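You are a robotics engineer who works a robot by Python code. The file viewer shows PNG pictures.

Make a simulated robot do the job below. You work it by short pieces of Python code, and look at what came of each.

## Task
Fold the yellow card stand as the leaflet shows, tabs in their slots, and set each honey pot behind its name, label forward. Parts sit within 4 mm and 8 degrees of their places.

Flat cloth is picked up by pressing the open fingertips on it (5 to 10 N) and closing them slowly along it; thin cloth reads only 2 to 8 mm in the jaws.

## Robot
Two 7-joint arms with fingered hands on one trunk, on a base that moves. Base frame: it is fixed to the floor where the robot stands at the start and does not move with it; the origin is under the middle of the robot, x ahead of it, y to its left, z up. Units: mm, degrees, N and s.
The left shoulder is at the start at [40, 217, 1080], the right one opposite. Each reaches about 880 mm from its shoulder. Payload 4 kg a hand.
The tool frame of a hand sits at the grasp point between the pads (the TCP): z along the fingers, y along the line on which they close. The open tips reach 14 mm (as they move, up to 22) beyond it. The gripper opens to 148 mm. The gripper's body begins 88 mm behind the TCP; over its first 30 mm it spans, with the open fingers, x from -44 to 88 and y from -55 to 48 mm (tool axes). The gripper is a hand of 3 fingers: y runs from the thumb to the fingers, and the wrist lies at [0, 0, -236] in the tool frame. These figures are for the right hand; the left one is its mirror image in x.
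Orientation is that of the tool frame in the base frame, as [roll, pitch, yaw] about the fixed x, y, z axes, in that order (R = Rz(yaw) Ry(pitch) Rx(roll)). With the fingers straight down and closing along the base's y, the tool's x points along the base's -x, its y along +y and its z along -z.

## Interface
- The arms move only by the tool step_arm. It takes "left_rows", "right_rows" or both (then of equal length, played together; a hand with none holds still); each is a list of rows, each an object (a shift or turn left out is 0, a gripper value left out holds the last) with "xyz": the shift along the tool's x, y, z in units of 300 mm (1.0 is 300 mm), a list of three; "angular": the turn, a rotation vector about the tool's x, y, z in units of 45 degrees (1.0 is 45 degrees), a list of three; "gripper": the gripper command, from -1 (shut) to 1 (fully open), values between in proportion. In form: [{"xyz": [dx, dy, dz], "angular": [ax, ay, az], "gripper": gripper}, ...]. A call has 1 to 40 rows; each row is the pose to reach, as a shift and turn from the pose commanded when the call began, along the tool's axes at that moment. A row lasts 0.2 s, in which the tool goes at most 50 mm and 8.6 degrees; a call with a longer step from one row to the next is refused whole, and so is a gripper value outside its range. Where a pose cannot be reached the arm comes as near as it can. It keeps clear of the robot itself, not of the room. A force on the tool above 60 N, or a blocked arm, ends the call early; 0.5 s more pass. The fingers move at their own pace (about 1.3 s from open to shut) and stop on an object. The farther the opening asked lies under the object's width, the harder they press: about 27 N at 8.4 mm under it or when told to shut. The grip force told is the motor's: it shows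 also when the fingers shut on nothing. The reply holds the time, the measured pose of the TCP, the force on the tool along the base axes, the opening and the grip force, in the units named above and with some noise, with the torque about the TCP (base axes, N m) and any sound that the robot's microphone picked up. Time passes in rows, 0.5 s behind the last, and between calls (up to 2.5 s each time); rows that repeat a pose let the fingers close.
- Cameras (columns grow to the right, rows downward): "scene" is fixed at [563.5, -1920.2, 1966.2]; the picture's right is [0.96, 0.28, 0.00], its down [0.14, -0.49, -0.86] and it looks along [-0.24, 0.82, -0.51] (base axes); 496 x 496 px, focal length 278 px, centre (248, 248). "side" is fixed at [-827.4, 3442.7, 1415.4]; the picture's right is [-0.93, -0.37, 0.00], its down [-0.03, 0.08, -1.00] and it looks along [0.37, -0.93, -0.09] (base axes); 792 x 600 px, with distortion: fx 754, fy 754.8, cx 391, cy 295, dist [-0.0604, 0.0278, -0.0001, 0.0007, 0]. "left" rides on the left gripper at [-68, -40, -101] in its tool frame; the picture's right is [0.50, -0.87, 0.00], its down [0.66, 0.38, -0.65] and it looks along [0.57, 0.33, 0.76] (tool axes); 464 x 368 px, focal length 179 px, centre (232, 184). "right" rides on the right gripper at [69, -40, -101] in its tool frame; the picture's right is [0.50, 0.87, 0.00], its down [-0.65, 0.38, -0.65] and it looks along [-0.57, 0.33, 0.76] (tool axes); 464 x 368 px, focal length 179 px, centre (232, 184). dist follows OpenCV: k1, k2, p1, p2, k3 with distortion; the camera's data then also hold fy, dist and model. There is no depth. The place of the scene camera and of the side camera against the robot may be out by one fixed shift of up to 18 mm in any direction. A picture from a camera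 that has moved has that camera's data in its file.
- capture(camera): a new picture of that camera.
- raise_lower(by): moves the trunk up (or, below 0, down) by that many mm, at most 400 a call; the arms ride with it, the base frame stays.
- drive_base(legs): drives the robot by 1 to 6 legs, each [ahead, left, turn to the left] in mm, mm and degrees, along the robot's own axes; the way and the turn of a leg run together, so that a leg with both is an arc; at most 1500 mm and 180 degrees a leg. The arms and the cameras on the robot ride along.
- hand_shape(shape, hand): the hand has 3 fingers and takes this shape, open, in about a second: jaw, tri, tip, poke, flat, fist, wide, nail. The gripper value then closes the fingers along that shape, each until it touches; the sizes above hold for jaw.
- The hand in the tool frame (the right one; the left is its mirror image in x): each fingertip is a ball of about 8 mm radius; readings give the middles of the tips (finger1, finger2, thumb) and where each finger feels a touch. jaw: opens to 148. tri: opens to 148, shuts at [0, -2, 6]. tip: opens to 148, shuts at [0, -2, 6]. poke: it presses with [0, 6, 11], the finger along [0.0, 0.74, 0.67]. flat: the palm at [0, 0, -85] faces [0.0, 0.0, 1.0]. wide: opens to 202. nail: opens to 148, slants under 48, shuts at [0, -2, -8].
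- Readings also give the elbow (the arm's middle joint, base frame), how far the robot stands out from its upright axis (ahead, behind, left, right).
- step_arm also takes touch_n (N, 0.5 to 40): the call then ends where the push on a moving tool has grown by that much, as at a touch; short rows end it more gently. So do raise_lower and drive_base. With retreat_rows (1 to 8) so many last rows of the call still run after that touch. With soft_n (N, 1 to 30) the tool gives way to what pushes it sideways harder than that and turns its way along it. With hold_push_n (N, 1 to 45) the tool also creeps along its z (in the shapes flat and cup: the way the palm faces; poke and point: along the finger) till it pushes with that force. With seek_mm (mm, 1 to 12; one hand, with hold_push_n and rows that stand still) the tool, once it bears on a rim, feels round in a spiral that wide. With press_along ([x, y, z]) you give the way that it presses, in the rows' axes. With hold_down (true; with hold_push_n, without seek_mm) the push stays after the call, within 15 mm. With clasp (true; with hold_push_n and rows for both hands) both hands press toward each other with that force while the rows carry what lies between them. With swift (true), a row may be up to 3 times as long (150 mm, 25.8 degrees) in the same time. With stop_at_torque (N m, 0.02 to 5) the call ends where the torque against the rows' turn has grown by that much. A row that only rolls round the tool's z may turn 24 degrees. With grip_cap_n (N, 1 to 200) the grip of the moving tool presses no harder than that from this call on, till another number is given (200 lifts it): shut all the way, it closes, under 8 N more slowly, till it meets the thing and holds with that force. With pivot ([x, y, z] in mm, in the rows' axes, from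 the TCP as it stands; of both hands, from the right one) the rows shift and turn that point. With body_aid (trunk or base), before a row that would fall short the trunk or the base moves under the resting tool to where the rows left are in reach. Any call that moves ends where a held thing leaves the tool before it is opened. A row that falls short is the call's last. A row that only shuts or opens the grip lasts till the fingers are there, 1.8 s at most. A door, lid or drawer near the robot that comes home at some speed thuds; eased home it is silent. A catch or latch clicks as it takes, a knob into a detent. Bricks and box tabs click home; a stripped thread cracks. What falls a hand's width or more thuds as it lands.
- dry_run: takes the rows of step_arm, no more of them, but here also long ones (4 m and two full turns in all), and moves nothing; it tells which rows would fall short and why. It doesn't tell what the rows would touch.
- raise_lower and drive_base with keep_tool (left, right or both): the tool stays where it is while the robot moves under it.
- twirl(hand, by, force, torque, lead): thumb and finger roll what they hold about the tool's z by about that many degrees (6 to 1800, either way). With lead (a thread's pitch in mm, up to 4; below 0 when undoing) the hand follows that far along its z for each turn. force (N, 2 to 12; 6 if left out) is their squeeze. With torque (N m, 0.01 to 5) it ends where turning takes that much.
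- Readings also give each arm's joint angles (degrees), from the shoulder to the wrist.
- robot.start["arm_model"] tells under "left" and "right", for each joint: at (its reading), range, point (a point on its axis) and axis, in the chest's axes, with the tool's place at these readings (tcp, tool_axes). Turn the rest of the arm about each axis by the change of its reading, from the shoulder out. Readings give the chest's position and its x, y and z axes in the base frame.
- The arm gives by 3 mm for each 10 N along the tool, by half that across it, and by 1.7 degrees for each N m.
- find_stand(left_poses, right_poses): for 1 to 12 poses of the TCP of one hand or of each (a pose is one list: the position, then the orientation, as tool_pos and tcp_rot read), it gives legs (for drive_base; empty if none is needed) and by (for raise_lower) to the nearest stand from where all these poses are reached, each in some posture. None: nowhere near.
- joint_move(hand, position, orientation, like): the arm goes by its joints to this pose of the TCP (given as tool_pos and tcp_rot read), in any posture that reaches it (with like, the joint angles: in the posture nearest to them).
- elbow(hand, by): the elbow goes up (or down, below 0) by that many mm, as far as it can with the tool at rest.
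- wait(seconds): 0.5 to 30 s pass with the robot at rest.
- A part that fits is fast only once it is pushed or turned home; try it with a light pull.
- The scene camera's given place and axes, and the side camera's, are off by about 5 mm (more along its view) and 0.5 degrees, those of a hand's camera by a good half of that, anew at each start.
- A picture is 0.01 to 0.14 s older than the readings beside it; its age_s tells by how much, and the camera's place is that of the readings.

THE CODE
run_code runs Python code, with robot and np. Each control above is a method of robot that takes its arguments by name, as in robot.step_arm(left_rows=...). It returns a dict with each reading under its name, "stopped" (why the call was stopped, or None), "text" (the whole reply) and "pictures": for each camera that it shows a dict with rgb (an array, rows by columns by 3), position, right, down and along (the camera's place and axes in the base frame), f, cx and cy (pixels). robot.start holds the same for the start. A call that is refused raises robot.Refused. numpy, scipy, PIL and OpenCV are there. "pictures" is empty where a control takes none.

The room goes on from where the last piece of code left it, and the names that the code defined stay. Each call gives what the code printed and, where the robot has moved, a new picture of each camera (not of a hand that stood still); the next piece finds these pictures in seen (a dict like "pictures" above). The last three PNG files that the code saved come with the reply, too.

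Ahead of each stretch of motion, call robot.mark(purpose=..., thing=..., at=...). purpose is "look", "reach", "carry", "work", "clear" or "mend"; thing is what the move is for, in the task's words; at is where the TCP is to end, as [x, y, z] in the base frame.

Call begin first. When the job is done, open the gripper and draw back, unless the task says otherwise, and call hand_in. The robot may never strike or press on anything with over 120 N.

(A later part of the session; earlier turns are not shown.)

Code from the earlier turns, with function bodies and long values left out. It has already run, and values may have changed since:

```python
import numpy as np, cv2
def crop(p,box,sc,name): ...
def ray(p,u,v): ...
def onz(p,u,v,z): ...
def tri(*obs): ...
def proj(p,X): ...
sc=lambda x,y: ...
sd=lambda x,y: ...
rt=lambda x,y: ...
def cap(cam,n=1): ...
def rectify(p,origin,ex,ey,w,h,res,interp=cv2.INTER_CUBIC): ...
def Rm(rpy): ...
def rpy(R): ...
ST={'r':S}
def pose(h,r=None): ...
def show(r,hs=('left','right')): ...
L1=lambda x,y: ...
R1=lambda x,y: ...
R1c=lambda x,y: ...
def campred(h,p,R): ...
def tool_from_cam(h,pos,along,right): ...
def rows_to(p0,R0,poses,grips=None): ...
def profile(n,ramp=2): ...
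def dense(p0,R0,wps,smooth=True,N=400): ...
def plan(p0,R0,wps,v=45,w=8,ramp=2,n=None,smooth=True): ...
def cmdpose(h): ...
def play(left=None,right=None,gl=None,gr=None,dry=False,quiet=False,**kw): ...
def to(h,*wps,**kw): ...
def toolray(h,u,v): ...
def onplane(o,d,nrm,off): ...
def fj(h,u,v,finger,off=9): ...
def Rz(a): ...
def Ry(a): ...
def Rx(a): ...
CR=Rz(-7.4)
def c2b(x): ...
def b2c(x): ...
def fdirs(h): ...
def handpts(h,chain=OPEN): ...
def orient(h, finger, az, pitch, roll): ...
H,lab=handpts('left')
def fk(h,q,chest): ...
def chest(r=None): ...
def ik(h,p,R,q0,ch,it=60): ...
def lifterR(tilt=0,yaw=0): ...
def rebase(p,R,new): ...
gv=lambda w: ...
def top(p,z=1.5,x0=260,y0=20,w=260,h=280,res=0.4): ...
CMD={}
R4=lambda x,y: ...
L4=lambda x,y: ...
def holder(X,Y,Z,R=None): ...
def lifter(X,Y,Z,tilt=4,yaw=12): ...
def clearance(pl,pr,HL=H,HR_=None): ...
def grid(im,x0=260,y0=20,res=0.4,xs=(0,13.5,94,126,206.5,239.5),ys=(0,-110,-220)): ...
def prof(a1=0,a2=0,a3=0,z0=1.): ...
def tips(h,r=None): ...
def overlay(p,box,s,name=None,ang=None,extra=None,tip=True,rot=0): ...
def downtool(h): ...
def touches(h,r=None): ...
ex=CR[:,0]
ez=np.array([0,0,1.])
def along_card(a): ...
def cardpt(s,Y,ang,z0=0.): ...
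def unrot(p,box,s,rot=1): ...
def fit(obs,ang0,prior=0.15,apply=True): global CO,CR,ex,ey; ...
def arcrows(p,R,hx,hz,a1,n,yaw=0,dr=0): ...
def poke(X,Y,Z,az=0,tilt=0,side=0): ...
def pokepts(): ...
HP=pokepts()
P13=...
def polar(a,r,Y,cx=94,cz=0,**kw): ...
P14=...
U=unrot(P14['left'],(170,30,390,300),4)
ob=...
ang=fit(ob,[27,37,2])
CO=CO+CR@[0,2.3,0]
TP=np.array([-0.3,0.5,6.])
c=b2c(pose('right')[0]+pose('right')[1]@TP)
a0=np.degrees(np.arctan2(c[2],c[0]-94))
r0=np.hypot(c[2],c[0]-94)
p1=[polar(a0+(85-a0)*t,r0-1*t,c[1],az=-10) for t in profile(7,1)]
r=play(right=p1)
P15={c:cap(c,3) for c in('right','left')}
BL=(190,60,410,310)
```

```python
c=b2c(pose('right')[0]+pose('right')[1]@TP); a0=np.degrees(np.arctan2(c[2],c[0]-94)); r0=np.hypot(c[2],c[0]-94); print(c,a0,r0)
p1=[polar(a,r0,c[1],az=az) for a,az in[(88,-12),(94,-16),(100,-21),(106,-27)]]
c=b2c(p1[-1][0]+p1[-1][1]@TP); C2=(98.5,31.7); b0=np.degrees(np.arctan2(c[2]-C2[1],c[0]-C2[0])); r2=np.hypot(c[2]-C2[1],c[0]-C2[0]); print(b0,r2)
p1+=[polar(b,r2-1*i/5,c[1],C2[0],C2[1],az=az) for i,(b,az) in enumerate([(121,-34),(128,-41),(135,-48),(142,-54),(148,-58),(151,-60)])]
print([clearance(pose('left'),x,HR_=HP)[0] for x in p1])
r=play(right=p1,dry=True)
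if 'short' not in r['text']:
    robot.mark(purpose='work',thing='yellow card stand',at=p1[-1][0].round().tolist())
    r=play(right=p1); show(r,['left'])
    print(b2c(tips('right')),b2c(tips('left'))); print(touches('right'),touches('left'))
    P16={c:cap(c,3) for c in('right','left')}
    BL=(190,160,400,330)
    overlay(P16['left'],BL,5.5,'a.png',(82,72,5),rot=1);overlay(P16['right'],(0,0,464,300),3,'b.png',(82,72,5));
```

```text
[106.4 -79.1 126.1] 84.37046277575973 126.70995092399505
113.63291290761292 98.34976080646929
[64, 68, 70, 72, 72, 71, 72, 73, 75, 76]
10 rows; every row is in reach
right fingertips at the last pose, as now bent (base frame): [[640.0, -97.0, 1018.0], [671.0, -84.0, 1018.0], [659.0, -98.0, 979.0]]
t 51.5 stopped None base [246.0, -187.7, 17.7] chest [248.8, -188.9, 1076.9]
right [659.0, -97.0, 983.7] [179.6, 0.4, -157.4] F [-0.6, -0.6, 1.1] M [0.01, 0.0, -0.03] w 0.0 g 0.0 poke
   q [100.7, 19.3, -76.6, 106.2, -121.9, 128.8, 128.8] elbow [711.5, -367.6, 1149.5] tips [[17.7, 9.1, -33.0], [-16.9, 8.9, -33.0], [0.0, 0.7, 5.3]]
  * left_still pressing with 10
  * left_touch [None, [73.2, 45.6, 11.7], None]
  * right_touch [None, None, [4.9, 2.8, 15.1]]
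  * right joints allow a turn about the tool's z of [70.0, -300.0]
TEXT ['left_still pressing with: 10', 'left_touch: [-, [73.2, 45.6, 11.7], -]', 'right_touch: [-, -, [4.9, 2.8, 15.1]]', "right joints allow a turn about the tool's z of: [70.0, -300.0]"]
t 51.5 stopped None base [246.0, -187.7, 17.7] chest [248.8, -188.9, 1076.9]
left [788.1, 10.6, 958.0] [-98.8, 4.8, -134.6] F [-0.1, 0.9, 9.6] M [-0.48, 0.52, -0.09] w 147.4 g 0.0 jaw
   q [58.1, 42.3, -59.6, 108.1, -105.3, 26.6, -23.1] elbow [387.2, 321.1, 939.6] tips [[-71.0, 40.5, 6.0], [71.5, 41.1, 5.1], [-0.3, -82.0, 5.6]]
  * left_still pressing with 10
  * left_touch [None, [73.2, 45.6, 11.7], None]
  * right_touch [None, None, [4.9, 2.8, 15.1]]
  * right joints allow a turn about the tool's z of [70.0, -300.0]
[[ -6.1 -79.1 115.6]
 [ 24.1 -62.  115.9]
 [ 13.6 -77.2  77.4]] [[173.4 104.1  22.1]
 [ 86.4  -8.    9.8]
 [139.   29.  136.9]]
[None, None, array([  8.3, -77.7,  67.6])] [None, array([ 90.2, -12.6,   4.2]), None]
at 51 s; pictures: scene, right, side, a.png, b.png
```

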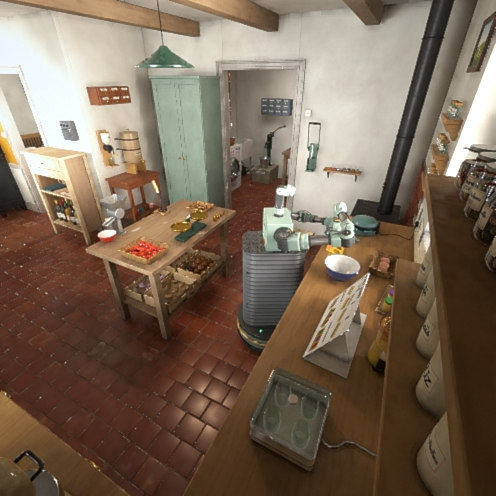

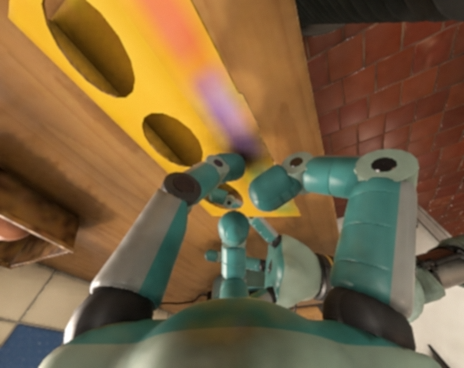

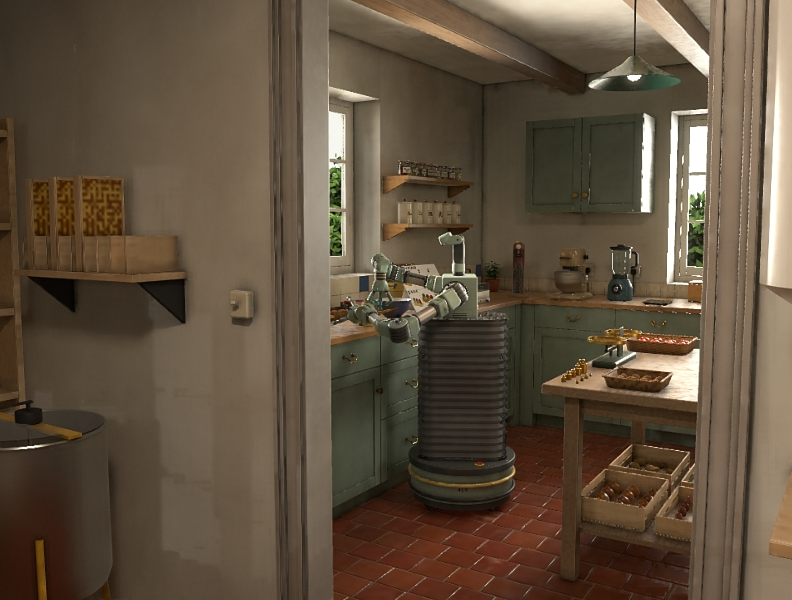

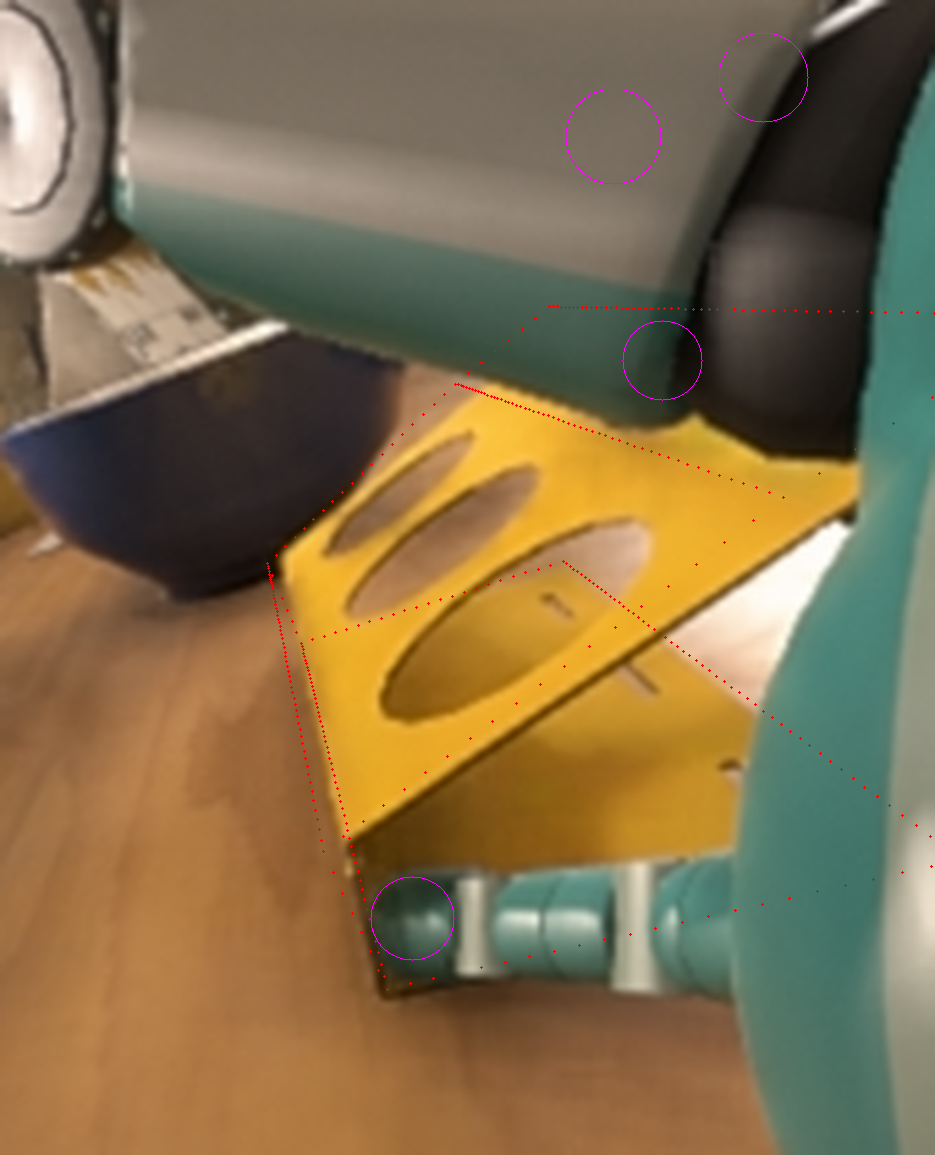

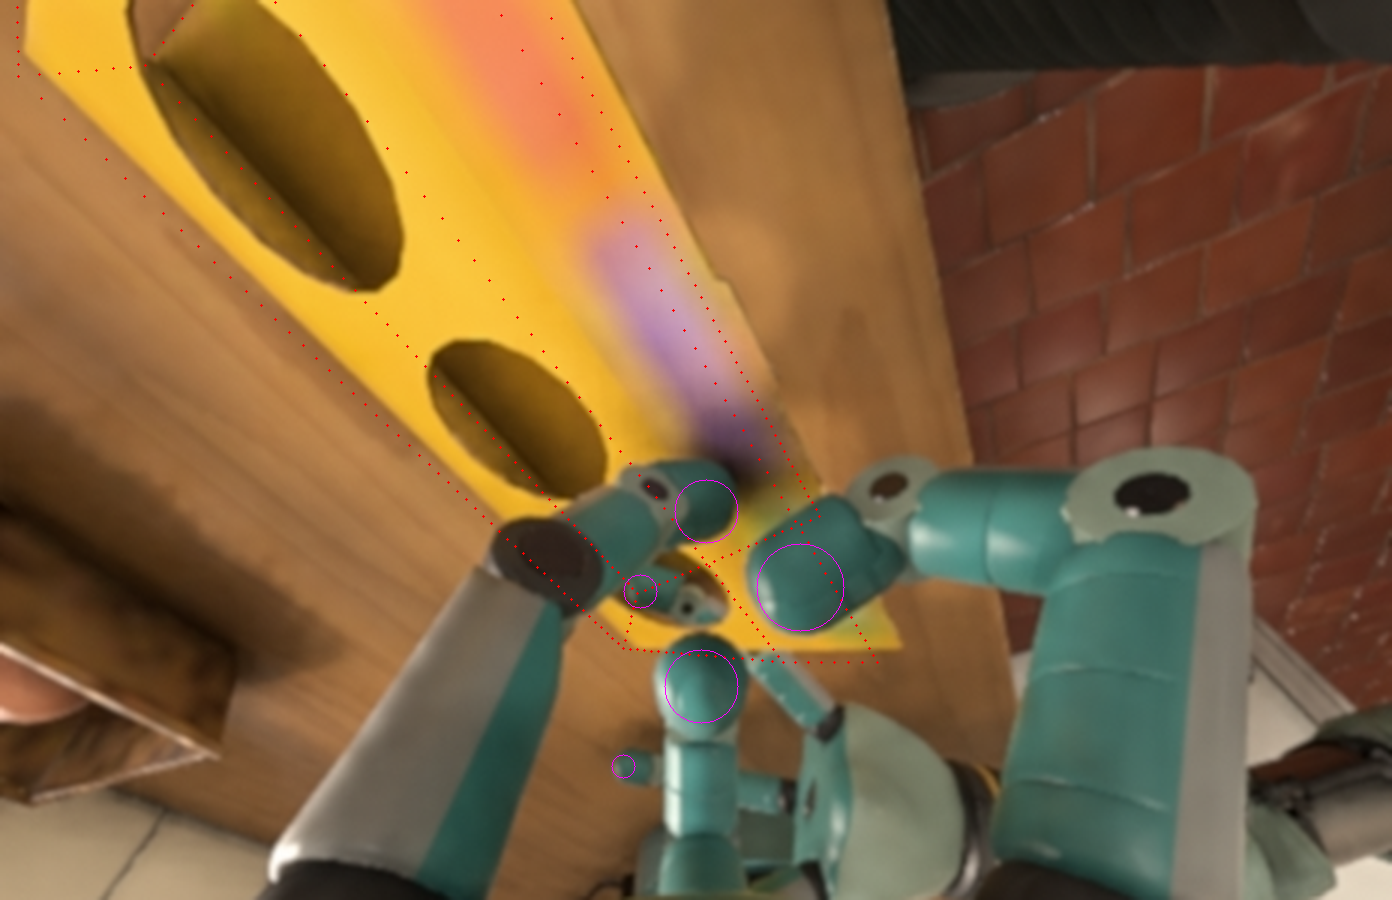

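```python
U=unrot(P16['left'],BL,5.5); V=lambda x,y:(P16['right'],x/3,y/3)
ob=[(U(349,840),'c2',0),(U(386,993),'c1',0),(U(281,565),'c2',-220),(U(500,622),'hole',-40),(U(438,540),'hole',-110),(U(398,493),'hole',-180),(U(637,677),'slot',-110),(U(557,605),'slot',-180),
(V(25,52),'c2',-220),(V(902,647),'e',0),(V(630,645),'c2',0),(V(514,424),'hole',-110)]
ang=fit(ob,[89,69,2],prior=0.5,apply=False); print(prof(*ang))
overlay(P16['left'],BL,5.5,'a.png',ang,rot=1);overlay(P16['right'],(0,0,464,300),3,'b.png',ang);
```

```text
shift [ 0.  -0.9 -0.1] angles [91.9 64.3  2.2] rms px 0.84
[[  0.    1. ]
 [ 94.    1. ]
 [ 93.   33. ]
 [ 19.3  65.5]
 [-11.4  77.6]]
at 51 s; pictures: a.png, b.png
```

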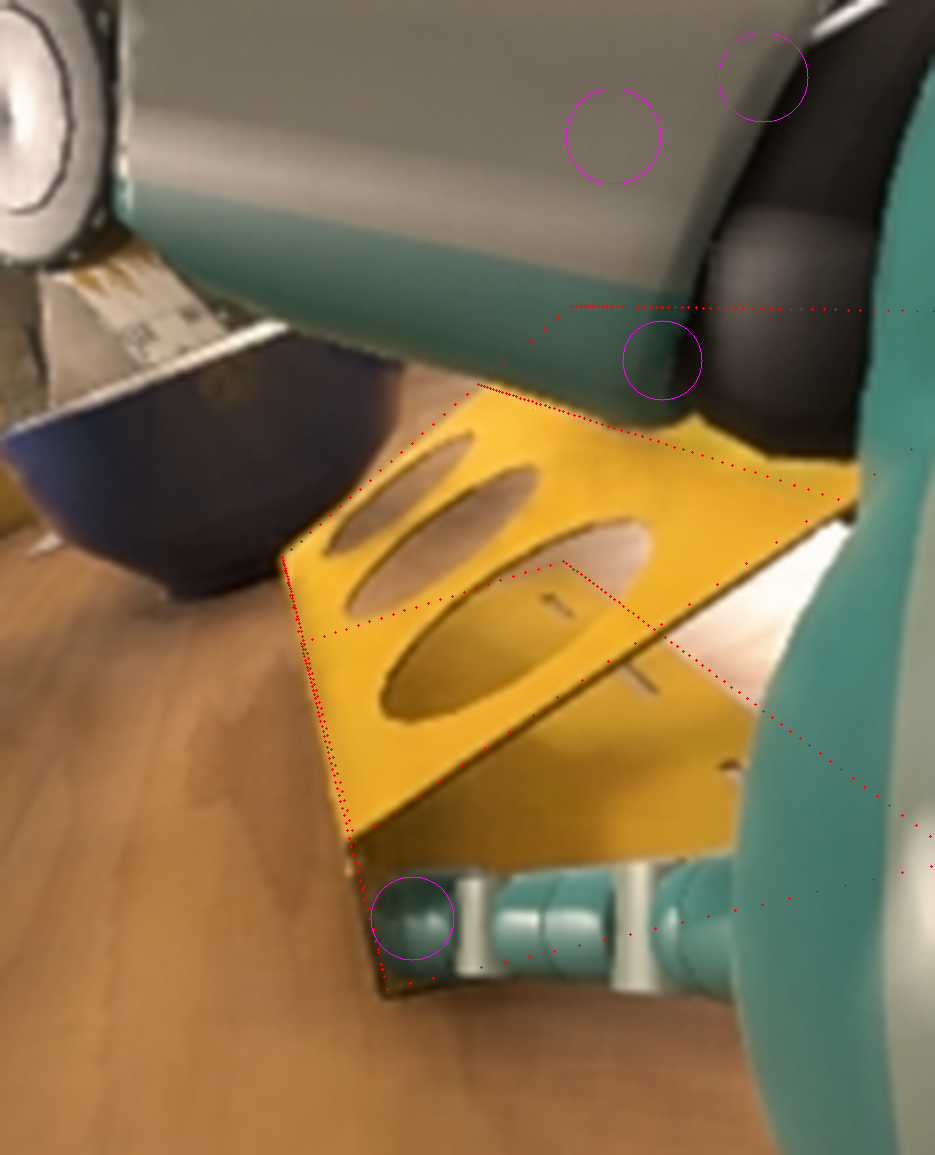

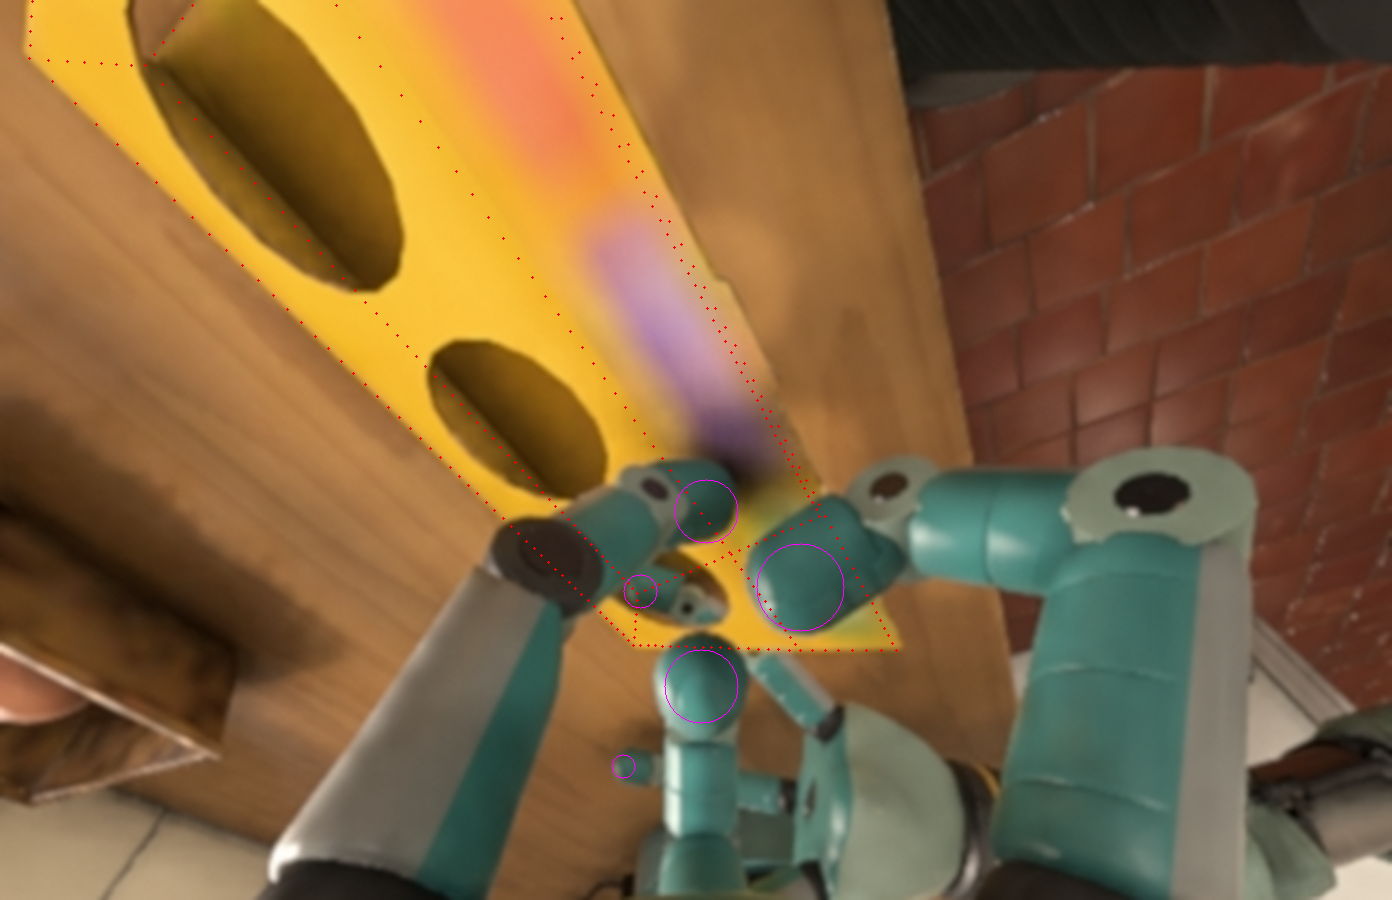

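```python
c=b2c(pose('right')[0]+pose('right')[1]@TP); C2=(93,33); b0=np.degrees(np.arctan2(c[2]-C2[1],c[0]-C2[0])); r2=np.hypot(c[2]-C2[1],c[0]-C2[0]); print(b0,r2)
p1=[polar(b,r2,c[1],C2[0],C2[1],az=az) for b,az in[(155,-62),(162,-65),(170,-68),(177,-70),(182,-70),(184,-70),(184,-70),(180,-70),(172,-70),(164,-70),(159,-70)]]
robot.mark(purpose='work',thing='yellow card stand',at=p1[5][0].round().tolist())
r=play(right=p1); show(r,['left'])
print(b2c(tips('right')),b2c(tips('left'))); print(touches('right'),touches('left'))
P17={c:cap(c,3) for c in('right','left')}
overlay(P17['left'],BL,5.5,'a.png',(85,85,3),rot=1);overlay(P17['right'],(0,0,464,300),3,'b.png',(85,85,3));
```

```text
151.06700728393648 90.34126477584267
t 54.2 stopped None base [246.0, -187.7, 17.7] chest [248.6, -188.7, 1076.9]
right [653.6, -96.0, 971.6] [-180.0, 0.1, -167.2] F [0.9, 0.6, 0.6] M [-0.02, 0.05, 0.04] w 0.0 g 0.2 poke
   q [98.5, 18.5, -76.1, 107.3, -124.1, 129.6, 139.6] elbow [710.2, -361.0, 1139.0] tips [[17.7, 9.1, -33.0], [-16.9, 8.9, -33.0], [-0.1, -1.2, 6.7]]
  * left_still pressing with 10
  * left_touch [None, [75.8, 48.2, 11.2], None]
  * right_touch [None, None, [4.5, 0.9, 15.6]]
  * right joints allow a turn about the tool's z of [50.0, -320.0]
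TEXT ['left_still pressing with: 10', 'left_touch: [-, [75.8, 48.2, 11.2], -]', 'right_touch: [-, -, [4.5, 0.9, 15.6]]', "right joints allow a turn about the tool's z of: [50.0, -320.0]"]
t 54.2 stopped None base [246.0, -187.7, 17.7] chest [248.6, -188.7, 1076.9]
left [787.3, 10.8, 958.2] [-98.8, 4.8, -134.6] F [-1.1, 1.0, 8.9] M [-0.46, 0.57, -0.09] w 147.9 g 0.0 jaw
   q [58.2, 42.3, -59.6, 108.1, -105.0, 26.7, -23.3] elbow [388.6, 322.0, 943.1] tips [[-71.0, 40.5, 6.0], [71.4, 41.1, 6.3], [-0.3, -82.0, 5.6]]
  * left_still pressing with 10
  * left_touch [None, [75.8, 48.2, 11.2], None]
  * right_touch [None, None, [4.5, 0.9, 15.6]]
  * right joints allow a turn about the tool's z of [50.0, -320.0]
[[-11.4 -75.1 103.6]
 [ 21.2 -63.4 103.6]
 [  8.9 -78.6  63.9]] [[172.6 104.2  22.3]
 [ 86.5  -8.6   9.8]
 [138.2  29.1 137.1]]
[None, None, array([  3.9, -78.2,  55. ])] [None, array([ 87.3, -13.8,   1.7]), None]
at 54 s; pictures: scene, right, side, a.png, b.png
```

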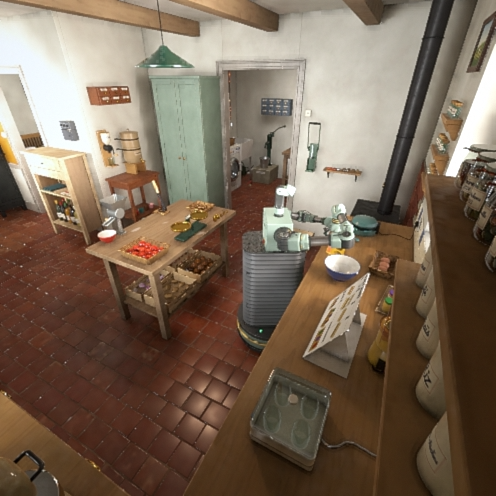

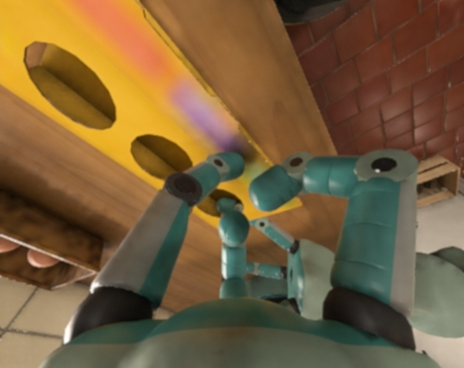

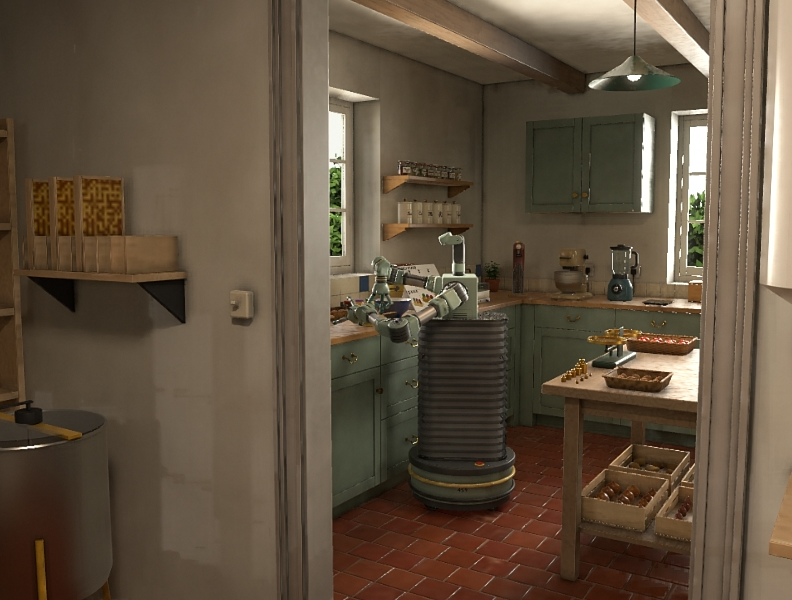

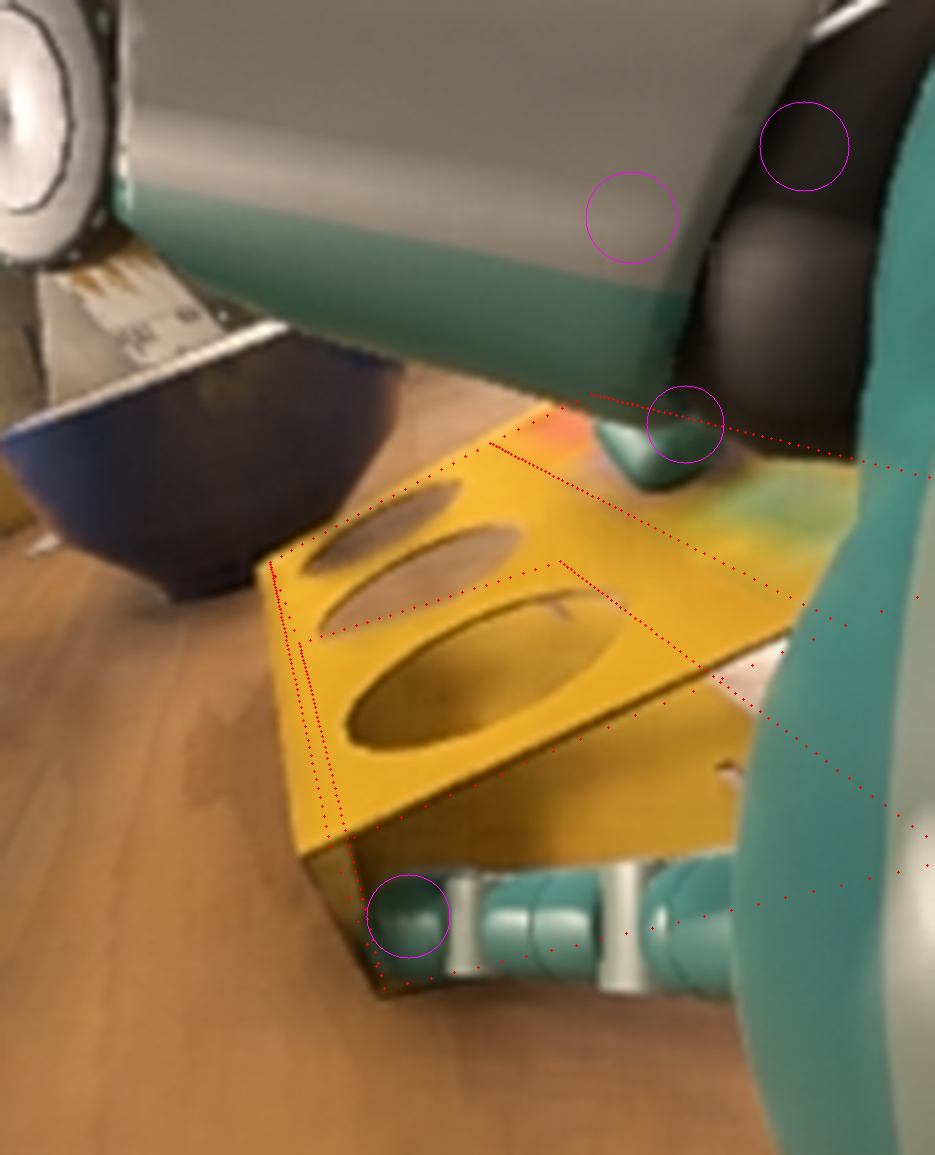

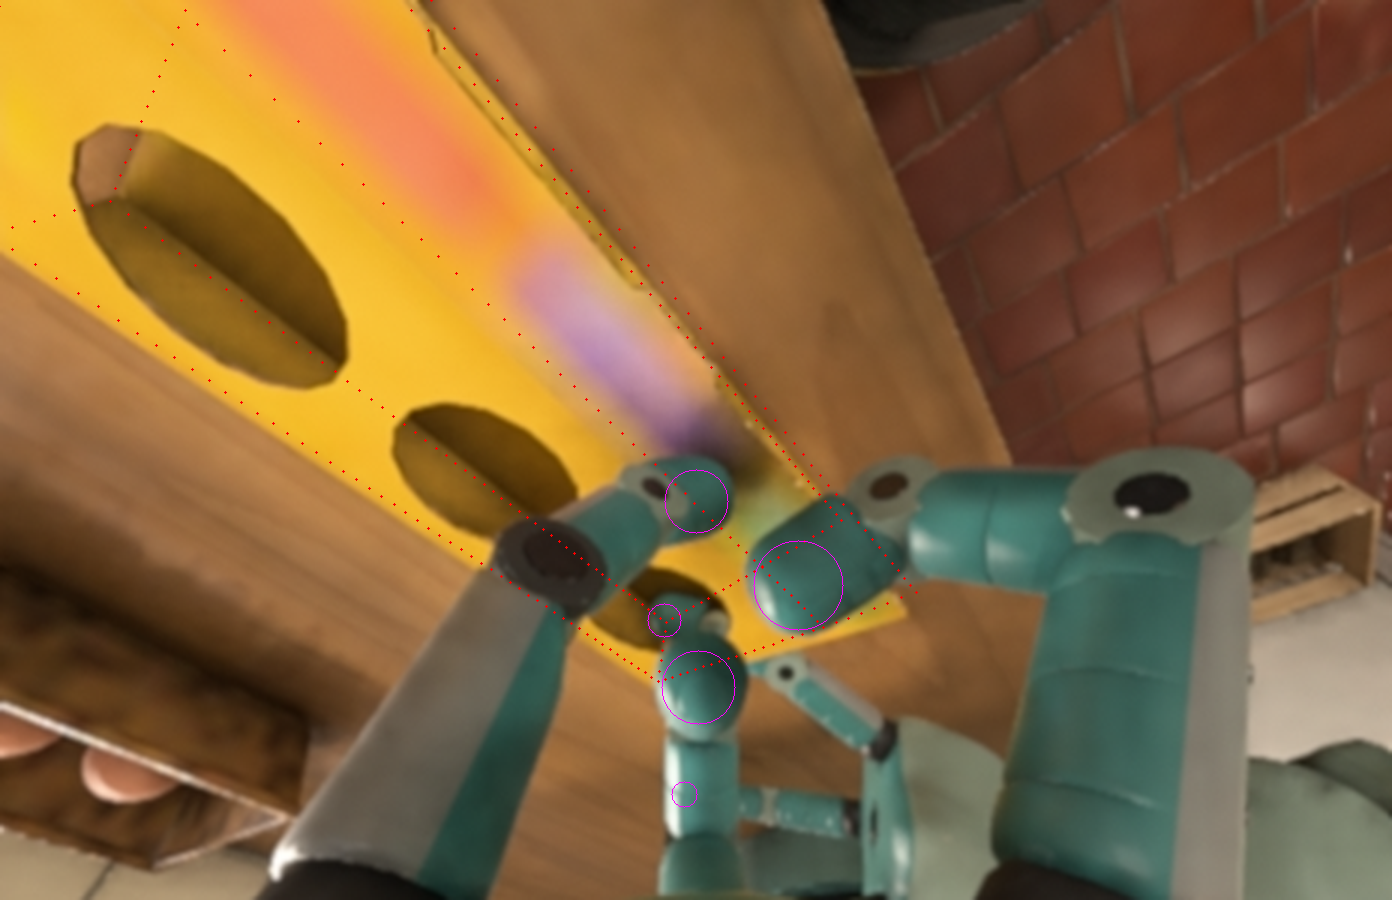

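```python
U=unrot(P17['left'],BL,5.5); V=lambda x,y:(P17['right'],x/3,y/3)
ob=[(U(301,856),'c2',0),(U(383,993),'c1',0),(U(255,568),'c2',-220),(U(478,670),'hole',-40),(U(418,581),'hole',-110),(U(380,528),'hole',-180),(U(557,607),'slot',-180),(V(907,616),'e',0)]
ang=fit(ob,[75,90,2],prior=0.5,apply=False); print(prof(*ang))
def fingersurf(p,R,rad=(12,10.5,9,8)):
    d=fdirs('left')['f2']; ch=[(40,-100),(67,-48),(79,-15),(82,6)]; out=[]
    sph=np.random.RandomState(0).normal(size=(600,3)); sph/=np.linalg.norm(sph,axis=1)[:,None]
    for i in range(3):
        for t in np.linspace(0,1,25):
            q=np.array(ch[i])*(1-t)+np.array(ch[i+1])*t; out.append(p+R@(d*q[0]+[0,0,q[1]])+sph*(rad[i]*(1-t)+rad[i+1]*t))
    return b2c(np.vstack(out))
for az,pi,ro,X,Y in[(-36,9,54,65,-22),(-36,9,54,70,-26),(-40,16,52,64,-20),(-45,18,52,60,-22),(-45,20,50,58,-20),(-50,20,50,55,-22)]:
    R=CR@orient('left','f2',az,pi,ro); p,R=holder(X,Y,9.5,R); Q=fingersurf(p,R); Qi=Q[Q[:,1]<0]
    sl=(Qi[:,2]+1-32)/(94-Qi[:,0]); k=sl.argmax()
    W=b2c(H[:,:3]@R.T+p)
    print((az,pi,ro,X,Y),'support',Qi[k],'c3 z',round(32+80*sl[k],1),'minX',round(Qi[:,0].min()),'minZ',{str(k):round(float((W[:,2]-H[:,3])[lab==k].min())) for k in('f1','body','wrist')},'th',W[lab=='th'][-1],'clr',clearance((p,R),poke(5,-52,20,-90,-25),HR_=HP),clearance((p,R),poke(-8,-52,55,-90,-15),HR_=HP))
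```

```text
shift [ 0.5 -0.  -0.2] angles [78.1 88.2  1.5] rms px 0.56
[[  0.    1. ]
 [ 94.    1. ]
 [100.6  32.3]
 [ 22.4  51.4]
 [ -9.8  58.4]]
(-36, 9, 54, 65, -22) support [40.6 -0.2 28.1] c3 z 27.7 minX 32 minZ {'f1': 15, 'body': 23, 'wrist': 42} th [115.2  12.9 137.2] clr (38, 'f2', 'f2') (54, 'th', 'f2')
(-36, 9, 54, 70, -26) support [41.8 -0.5 30.1] c3 z 30.6 minX 33 minZ {'f1': 15, 'body': 23, 'wrist': 42} th [120.2   8.9 137.2] clr (37, 'f2', 'f2') (54, 'th', 'f2')
(-40, 16, 52, 64, -20) support [42.3 -0.3 30.8] c3 z 31.6 minX 36 minZ {'f1': 20, 'body': 37, 'wrist': 72} th [125.8  -2.5 135.6] clr (37, 'f2', 'f2') (54, 'th', 'f2')
(-45, 18, 52, 60, -22) support [40.1 -0.1 32.5] c3 z 34.2 minX 34 minZ {'f1': 19, 'body': 41, 'wrist': 80} th [126.2 -13.  134.3] clr (36, 'f2', 'f2') (52, 'th', 'f2')
(-45, 20, 50, 58, -20) support [39.2 -0.1 32.8] c3 z 34.6 minX 33 minZ {'f1': 24, 'body': 46, 'wrist': 89} th [124.4 -17.8 134.5] clr (35, 'f2', 'f2') (49, 'th', 'f2')
(-50, 20, 50, 55, -22) support [41.1 -0.  33. ] c3 z 35.0 minX 32 minZ {'f1': 24, 'body': 46, 'wrist': 89} th [121.4 -25.6 134.5] clr (35, 'f2', 'f2') (46, 'th', 'f2')
at 54 s; pictures: none, as the robot has not moved
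```

```python
RH2=CR@orient('left','f2',-45,23,50); p,R=holder(57,-26,10.5,RH2); Q=fingersurf(p,R); Qi=Q[Q[:,1]<0]
sl=(Qi[:,2]+1-32)/(94-Qi[:,0]); k=sl.argmax(); print(Qi[k],32+80*sl[k],Qi[:,0].min())
CMD['left']=None
pl0,Rl0=pose('left')
pl_=[(pl0,Rl0)]*2+plan(pl0,Rl0,[(pl0+ez*7-ex*2,Rl0),holder(68,-19,16,CR@orient('left','f2',-41,16,52)),holder(57,-26,14,RH2)],v=12,w=4,ramp=1)
pr_=to('right',poke(10,-76,88,-72,-3),poke(4,-54,92,-88,-12),v=14,w=4,ramp=1)
print(len(pl_),len(pr_),[clearance(a,b,HR_=HP)[0] for a,b in zip(pl_,pr_)])
r=play(left=pl_,right=pr_+plan(*pr_[-1],[poke(-10,-52,50,-90,-15),poke(10,-52,18,-90,-25)]),dry=True)
if 'short' not in r['text']:
    robot.mark(purpose='reach',thing='yellow card stand',at=pl_[-1][0].round().tolist())
    r=play(left=pl_,right=pr_)
    p,R=cmdpose('left')
    robot.mark(purpose='work',thing='yellow card stand',at=(p-ez*4).round().tolist())
    r=play(left=[(p-ez*3,R)]+[(p-ez*4,R)]*4,hold_push_n=13,press_along=downtool('left'),hold_down=True)
    print(b2c(tips('right')),b2c(tips('left'))); print(touches('right'),touches('left'))
    P18={c:cap(c,3) for c in('right','left')}
    BL=(170,130,400,330)
    overlay(P18['left'],BL,5,'a.png',(73,83,2),rot=1);overlay(P18['right'],(0,0,464,300),3,'b.png',(73,83,2));
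```

```text
[35.4 -0.  40.8] 45.421307248708146 28.881022925381533
9 8 [77, 76, 75, 66, 56, 47, 41, 35]
12 rows; every row is in reach
left fingertips at the last pose, as now bent (base frame): [[826.0, 28.0, 932.0], [710.0, -50.0, 907.0], [779.0, -64.0, 1030.0]]
right fingertips at the last pose, as now bent (base frame): [[629.0, -58.0, 946.0], [659.0, -62.0, 960.0], [659.0, -72.0, 917.0]]
t 56.5 stopped None base [246.0, -187.7, 17.7] chest [250.1, -188.9, 1077.8]
left [769.5, -23.6, 962.4] [-113.7, 9.8, -145.9] F [2.4, 1.1, 8.6] M [-0.19, 0.36, -0.01] w 147.9 g 0.1 jaw
   q [71.5, 40.2, -67.1, 108.5, -104.0, 44.1, -30.6] elbow [426.9, 316.8, 995.1] tips [[-71.0, 40.5, 6.0], [72.3, 40.7, 5.1], [-0.3, -82.0, 5.6]]
right [651.3, -73.4, 996.8] [-179.7, 11.9, 175.0] F [-0.5, -0.1, 0.7] M [0.02, 0.01, 0.02] w 0.0 g 0.0 poke
   q [104.1, 12.2, -77.4, 109.0, -132.7, 135.1, 159.9] elbow [698.8, -322.7, 1175.8] tips [[17.7, 9.1, -33.0], [-16.9, 8.9, -33.0], [0.2, 0.4, 5.3]]
  * left_touch [None, [76.8, 47.5, 11.6], None]
  * right_touch [None, None, [4.9, 2.3, 15.4]]
  * left joints allow a turn about the tool's z of [140.0, -250.0]
  * right joints allow a turn about the tool's z of [30.0, -340.0]
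TEXT ['left_touch: [-, [76.8, 47.5, 11.6], -]', 'right_touch: [-, -, [4.9, 2.3, 15.4]]', "left joints allow a turn about the tool's z of: [140.0, -250.0]", "right joints allow a turn about the tool's z of: [30.0, -340.0]"]
t 58.0 stopped None base [246.0, -187.7, 17.7] chest [248.7, -188.6, 1078.6]
left [768.4, -25.1, 960.8] [-113.7, 9.1, -146.1] F [0.2, 1.1, 13.5] M [-0.35, 0.81, -0.07] w 147.9 g 0.0 jaw
   q [71.2, 40.2, -67.1, 108.2, -102.9, 44.3, -31.3] elbow [422.0, 320.4, 995.0] tips [[-71.0, 40.5, 6.0], [71.9, 38.7, 5.8], [0.0, -82.9, 6.0]]
  * left_mean force [0.76, 1.84, 12.72]
  * left_still pressing with 13
  * left_touch [None, [75.7, 45.7, 12.1], None]
  * right_mean force [0.15, 0.17, 0.43]
  * left joints allow a turn about the tool's z of [140.0, -250.0]
TEXT ['left_mean force: [0.76, 1.84, 12.72]', 'left_still pressing with: 13', 'left_touch: [-, [75.7, 45.7, 12.1], -]', 'right_mean force: [0.15, 0.17, 0.43]', "left joints allow a turn about the tool's z of: [140.0, -250.0]"]
[[-21.3 -47.  124.5]
 [ 12.5 -45.9 131.6]
 [  4.4 -55.4  89.1]] [[163.9  65.5  32. ]
 [ 57.7 -27.8  11.1]
 [130.2 -29.7 132.4]]
[None, None, None] [None, array([ 57.9, -31.6,   1.7]), None]
at 58 s; pictures: scene, right, left, side, a.png, b.png
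```

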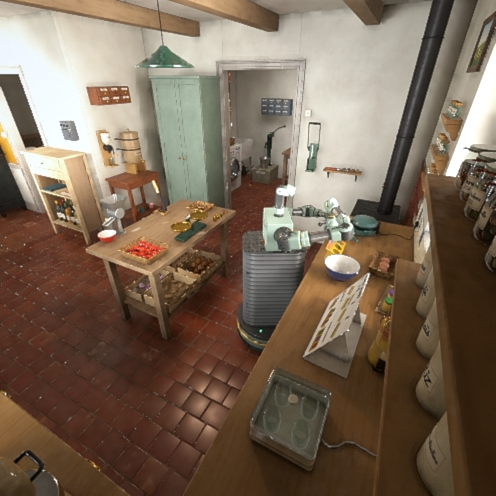

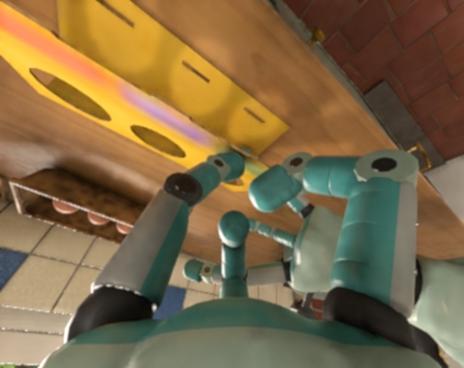

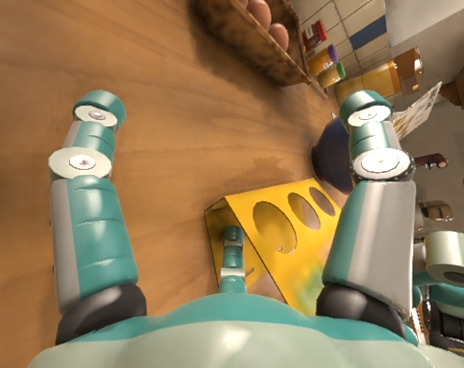

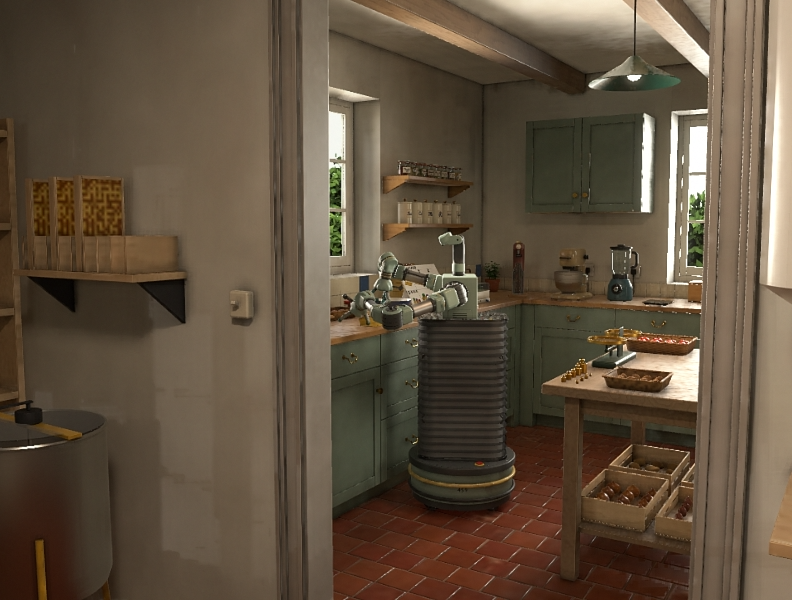

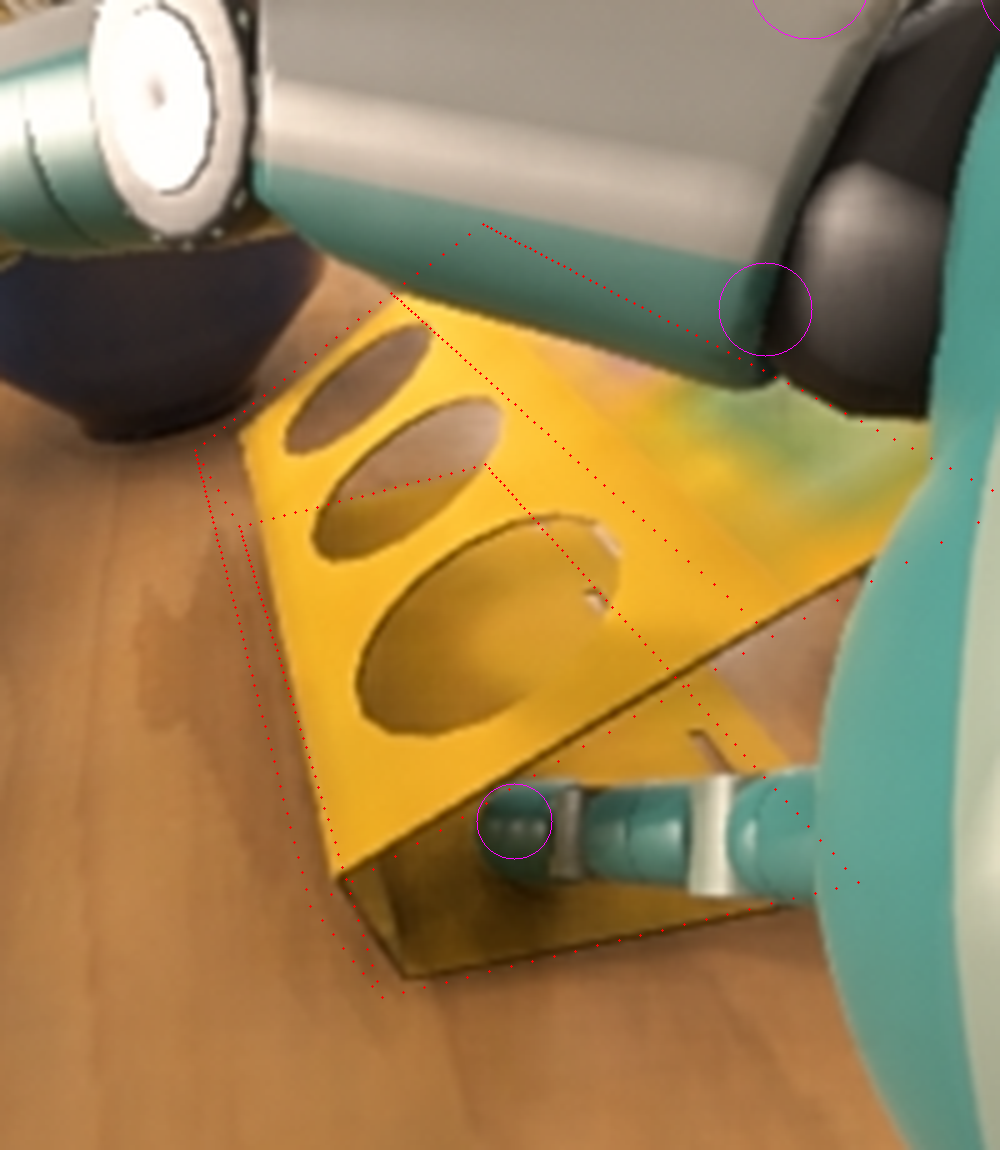

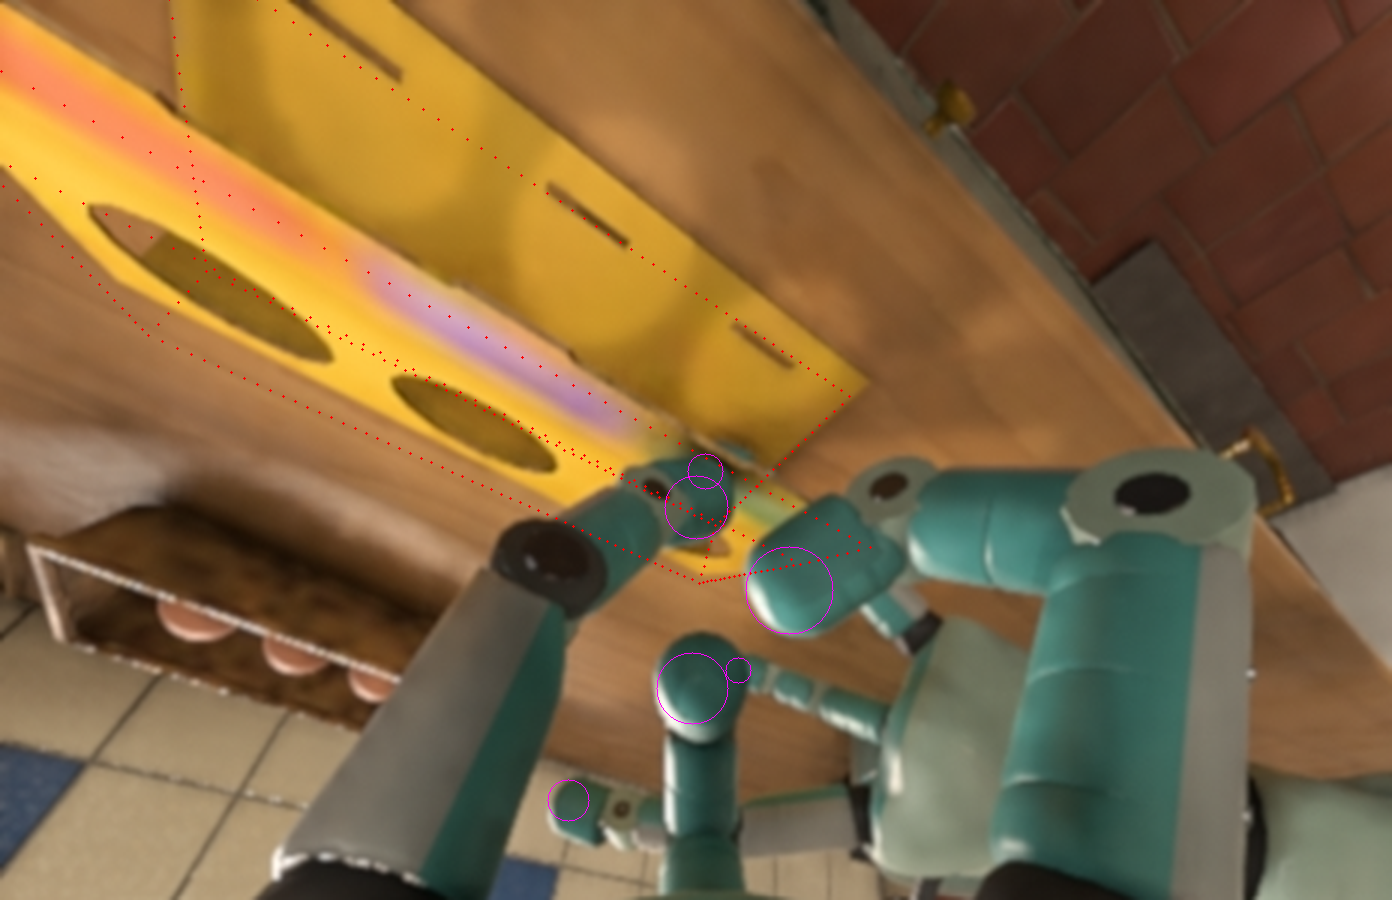

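```python
U=unrot(P18['left'],BL,5); V=lambda x,y:(P18['right'],x/3,y/3)
ob=[(U(335,878),'c2',0),(U(405,976),'c1',0),(U(238,432),'c2',-220),(U(480,628),'hole',-40),(U(404,480),'hole',-110),(U(357,390),'hole',-180),(V(869,383),'f',0),(V(764,345),'slot',-40),(V(588,216),'slot',-110),(V(115,280),'c2',-220),(V(476,426),'hole',-110),(V(218,288),'hole',-180)]
ang=fit(ob,[73,83,2],prior=0.05); print(prof(*ang),CO,rpy(CR)); print(b2c(tips('right')),b2c(tips('left')))
overlay(P18['left'],BL,5,'a.png',ang,rot=1);overlay(P18['right'],(0,0,464,300),3,'b.png',ang);
Q=fingersurf(*pose('left')); Qi=Q[Q[:,1]<0]; sl=(Qi[:,2]+1-32)/(94-Qi[:,0]); k=sl.argmax(); print(Qi[k],32+80*sl[k],Qi[:,0].min())
```

```text
shift [-7.   0.3 -3.5] angles [71.  80.8  2. ] rms px 1.1
[[  0.    1. ]
 [ 94.    1. ]
 [104.4  31.3]
 [ 33.4  69.3]
 [  3.8  83.8]] [648.  -16.8 901. ] [  0.    0.  -10.7]
[[-11.4 -48.1 124.5]
 [ 22.3 -44.9 131.6]
 [ 14.9 -54.9  89.1]] [[166.6  75.6  32. ]
 [ 66.3 -24.1  11.1]
 [138.8 -21.5 132.4]]
[47.8 -0.2 38.4] 44.87052509269636 38.0382700690317
at 58 s; pictures: a.png, b.png
```

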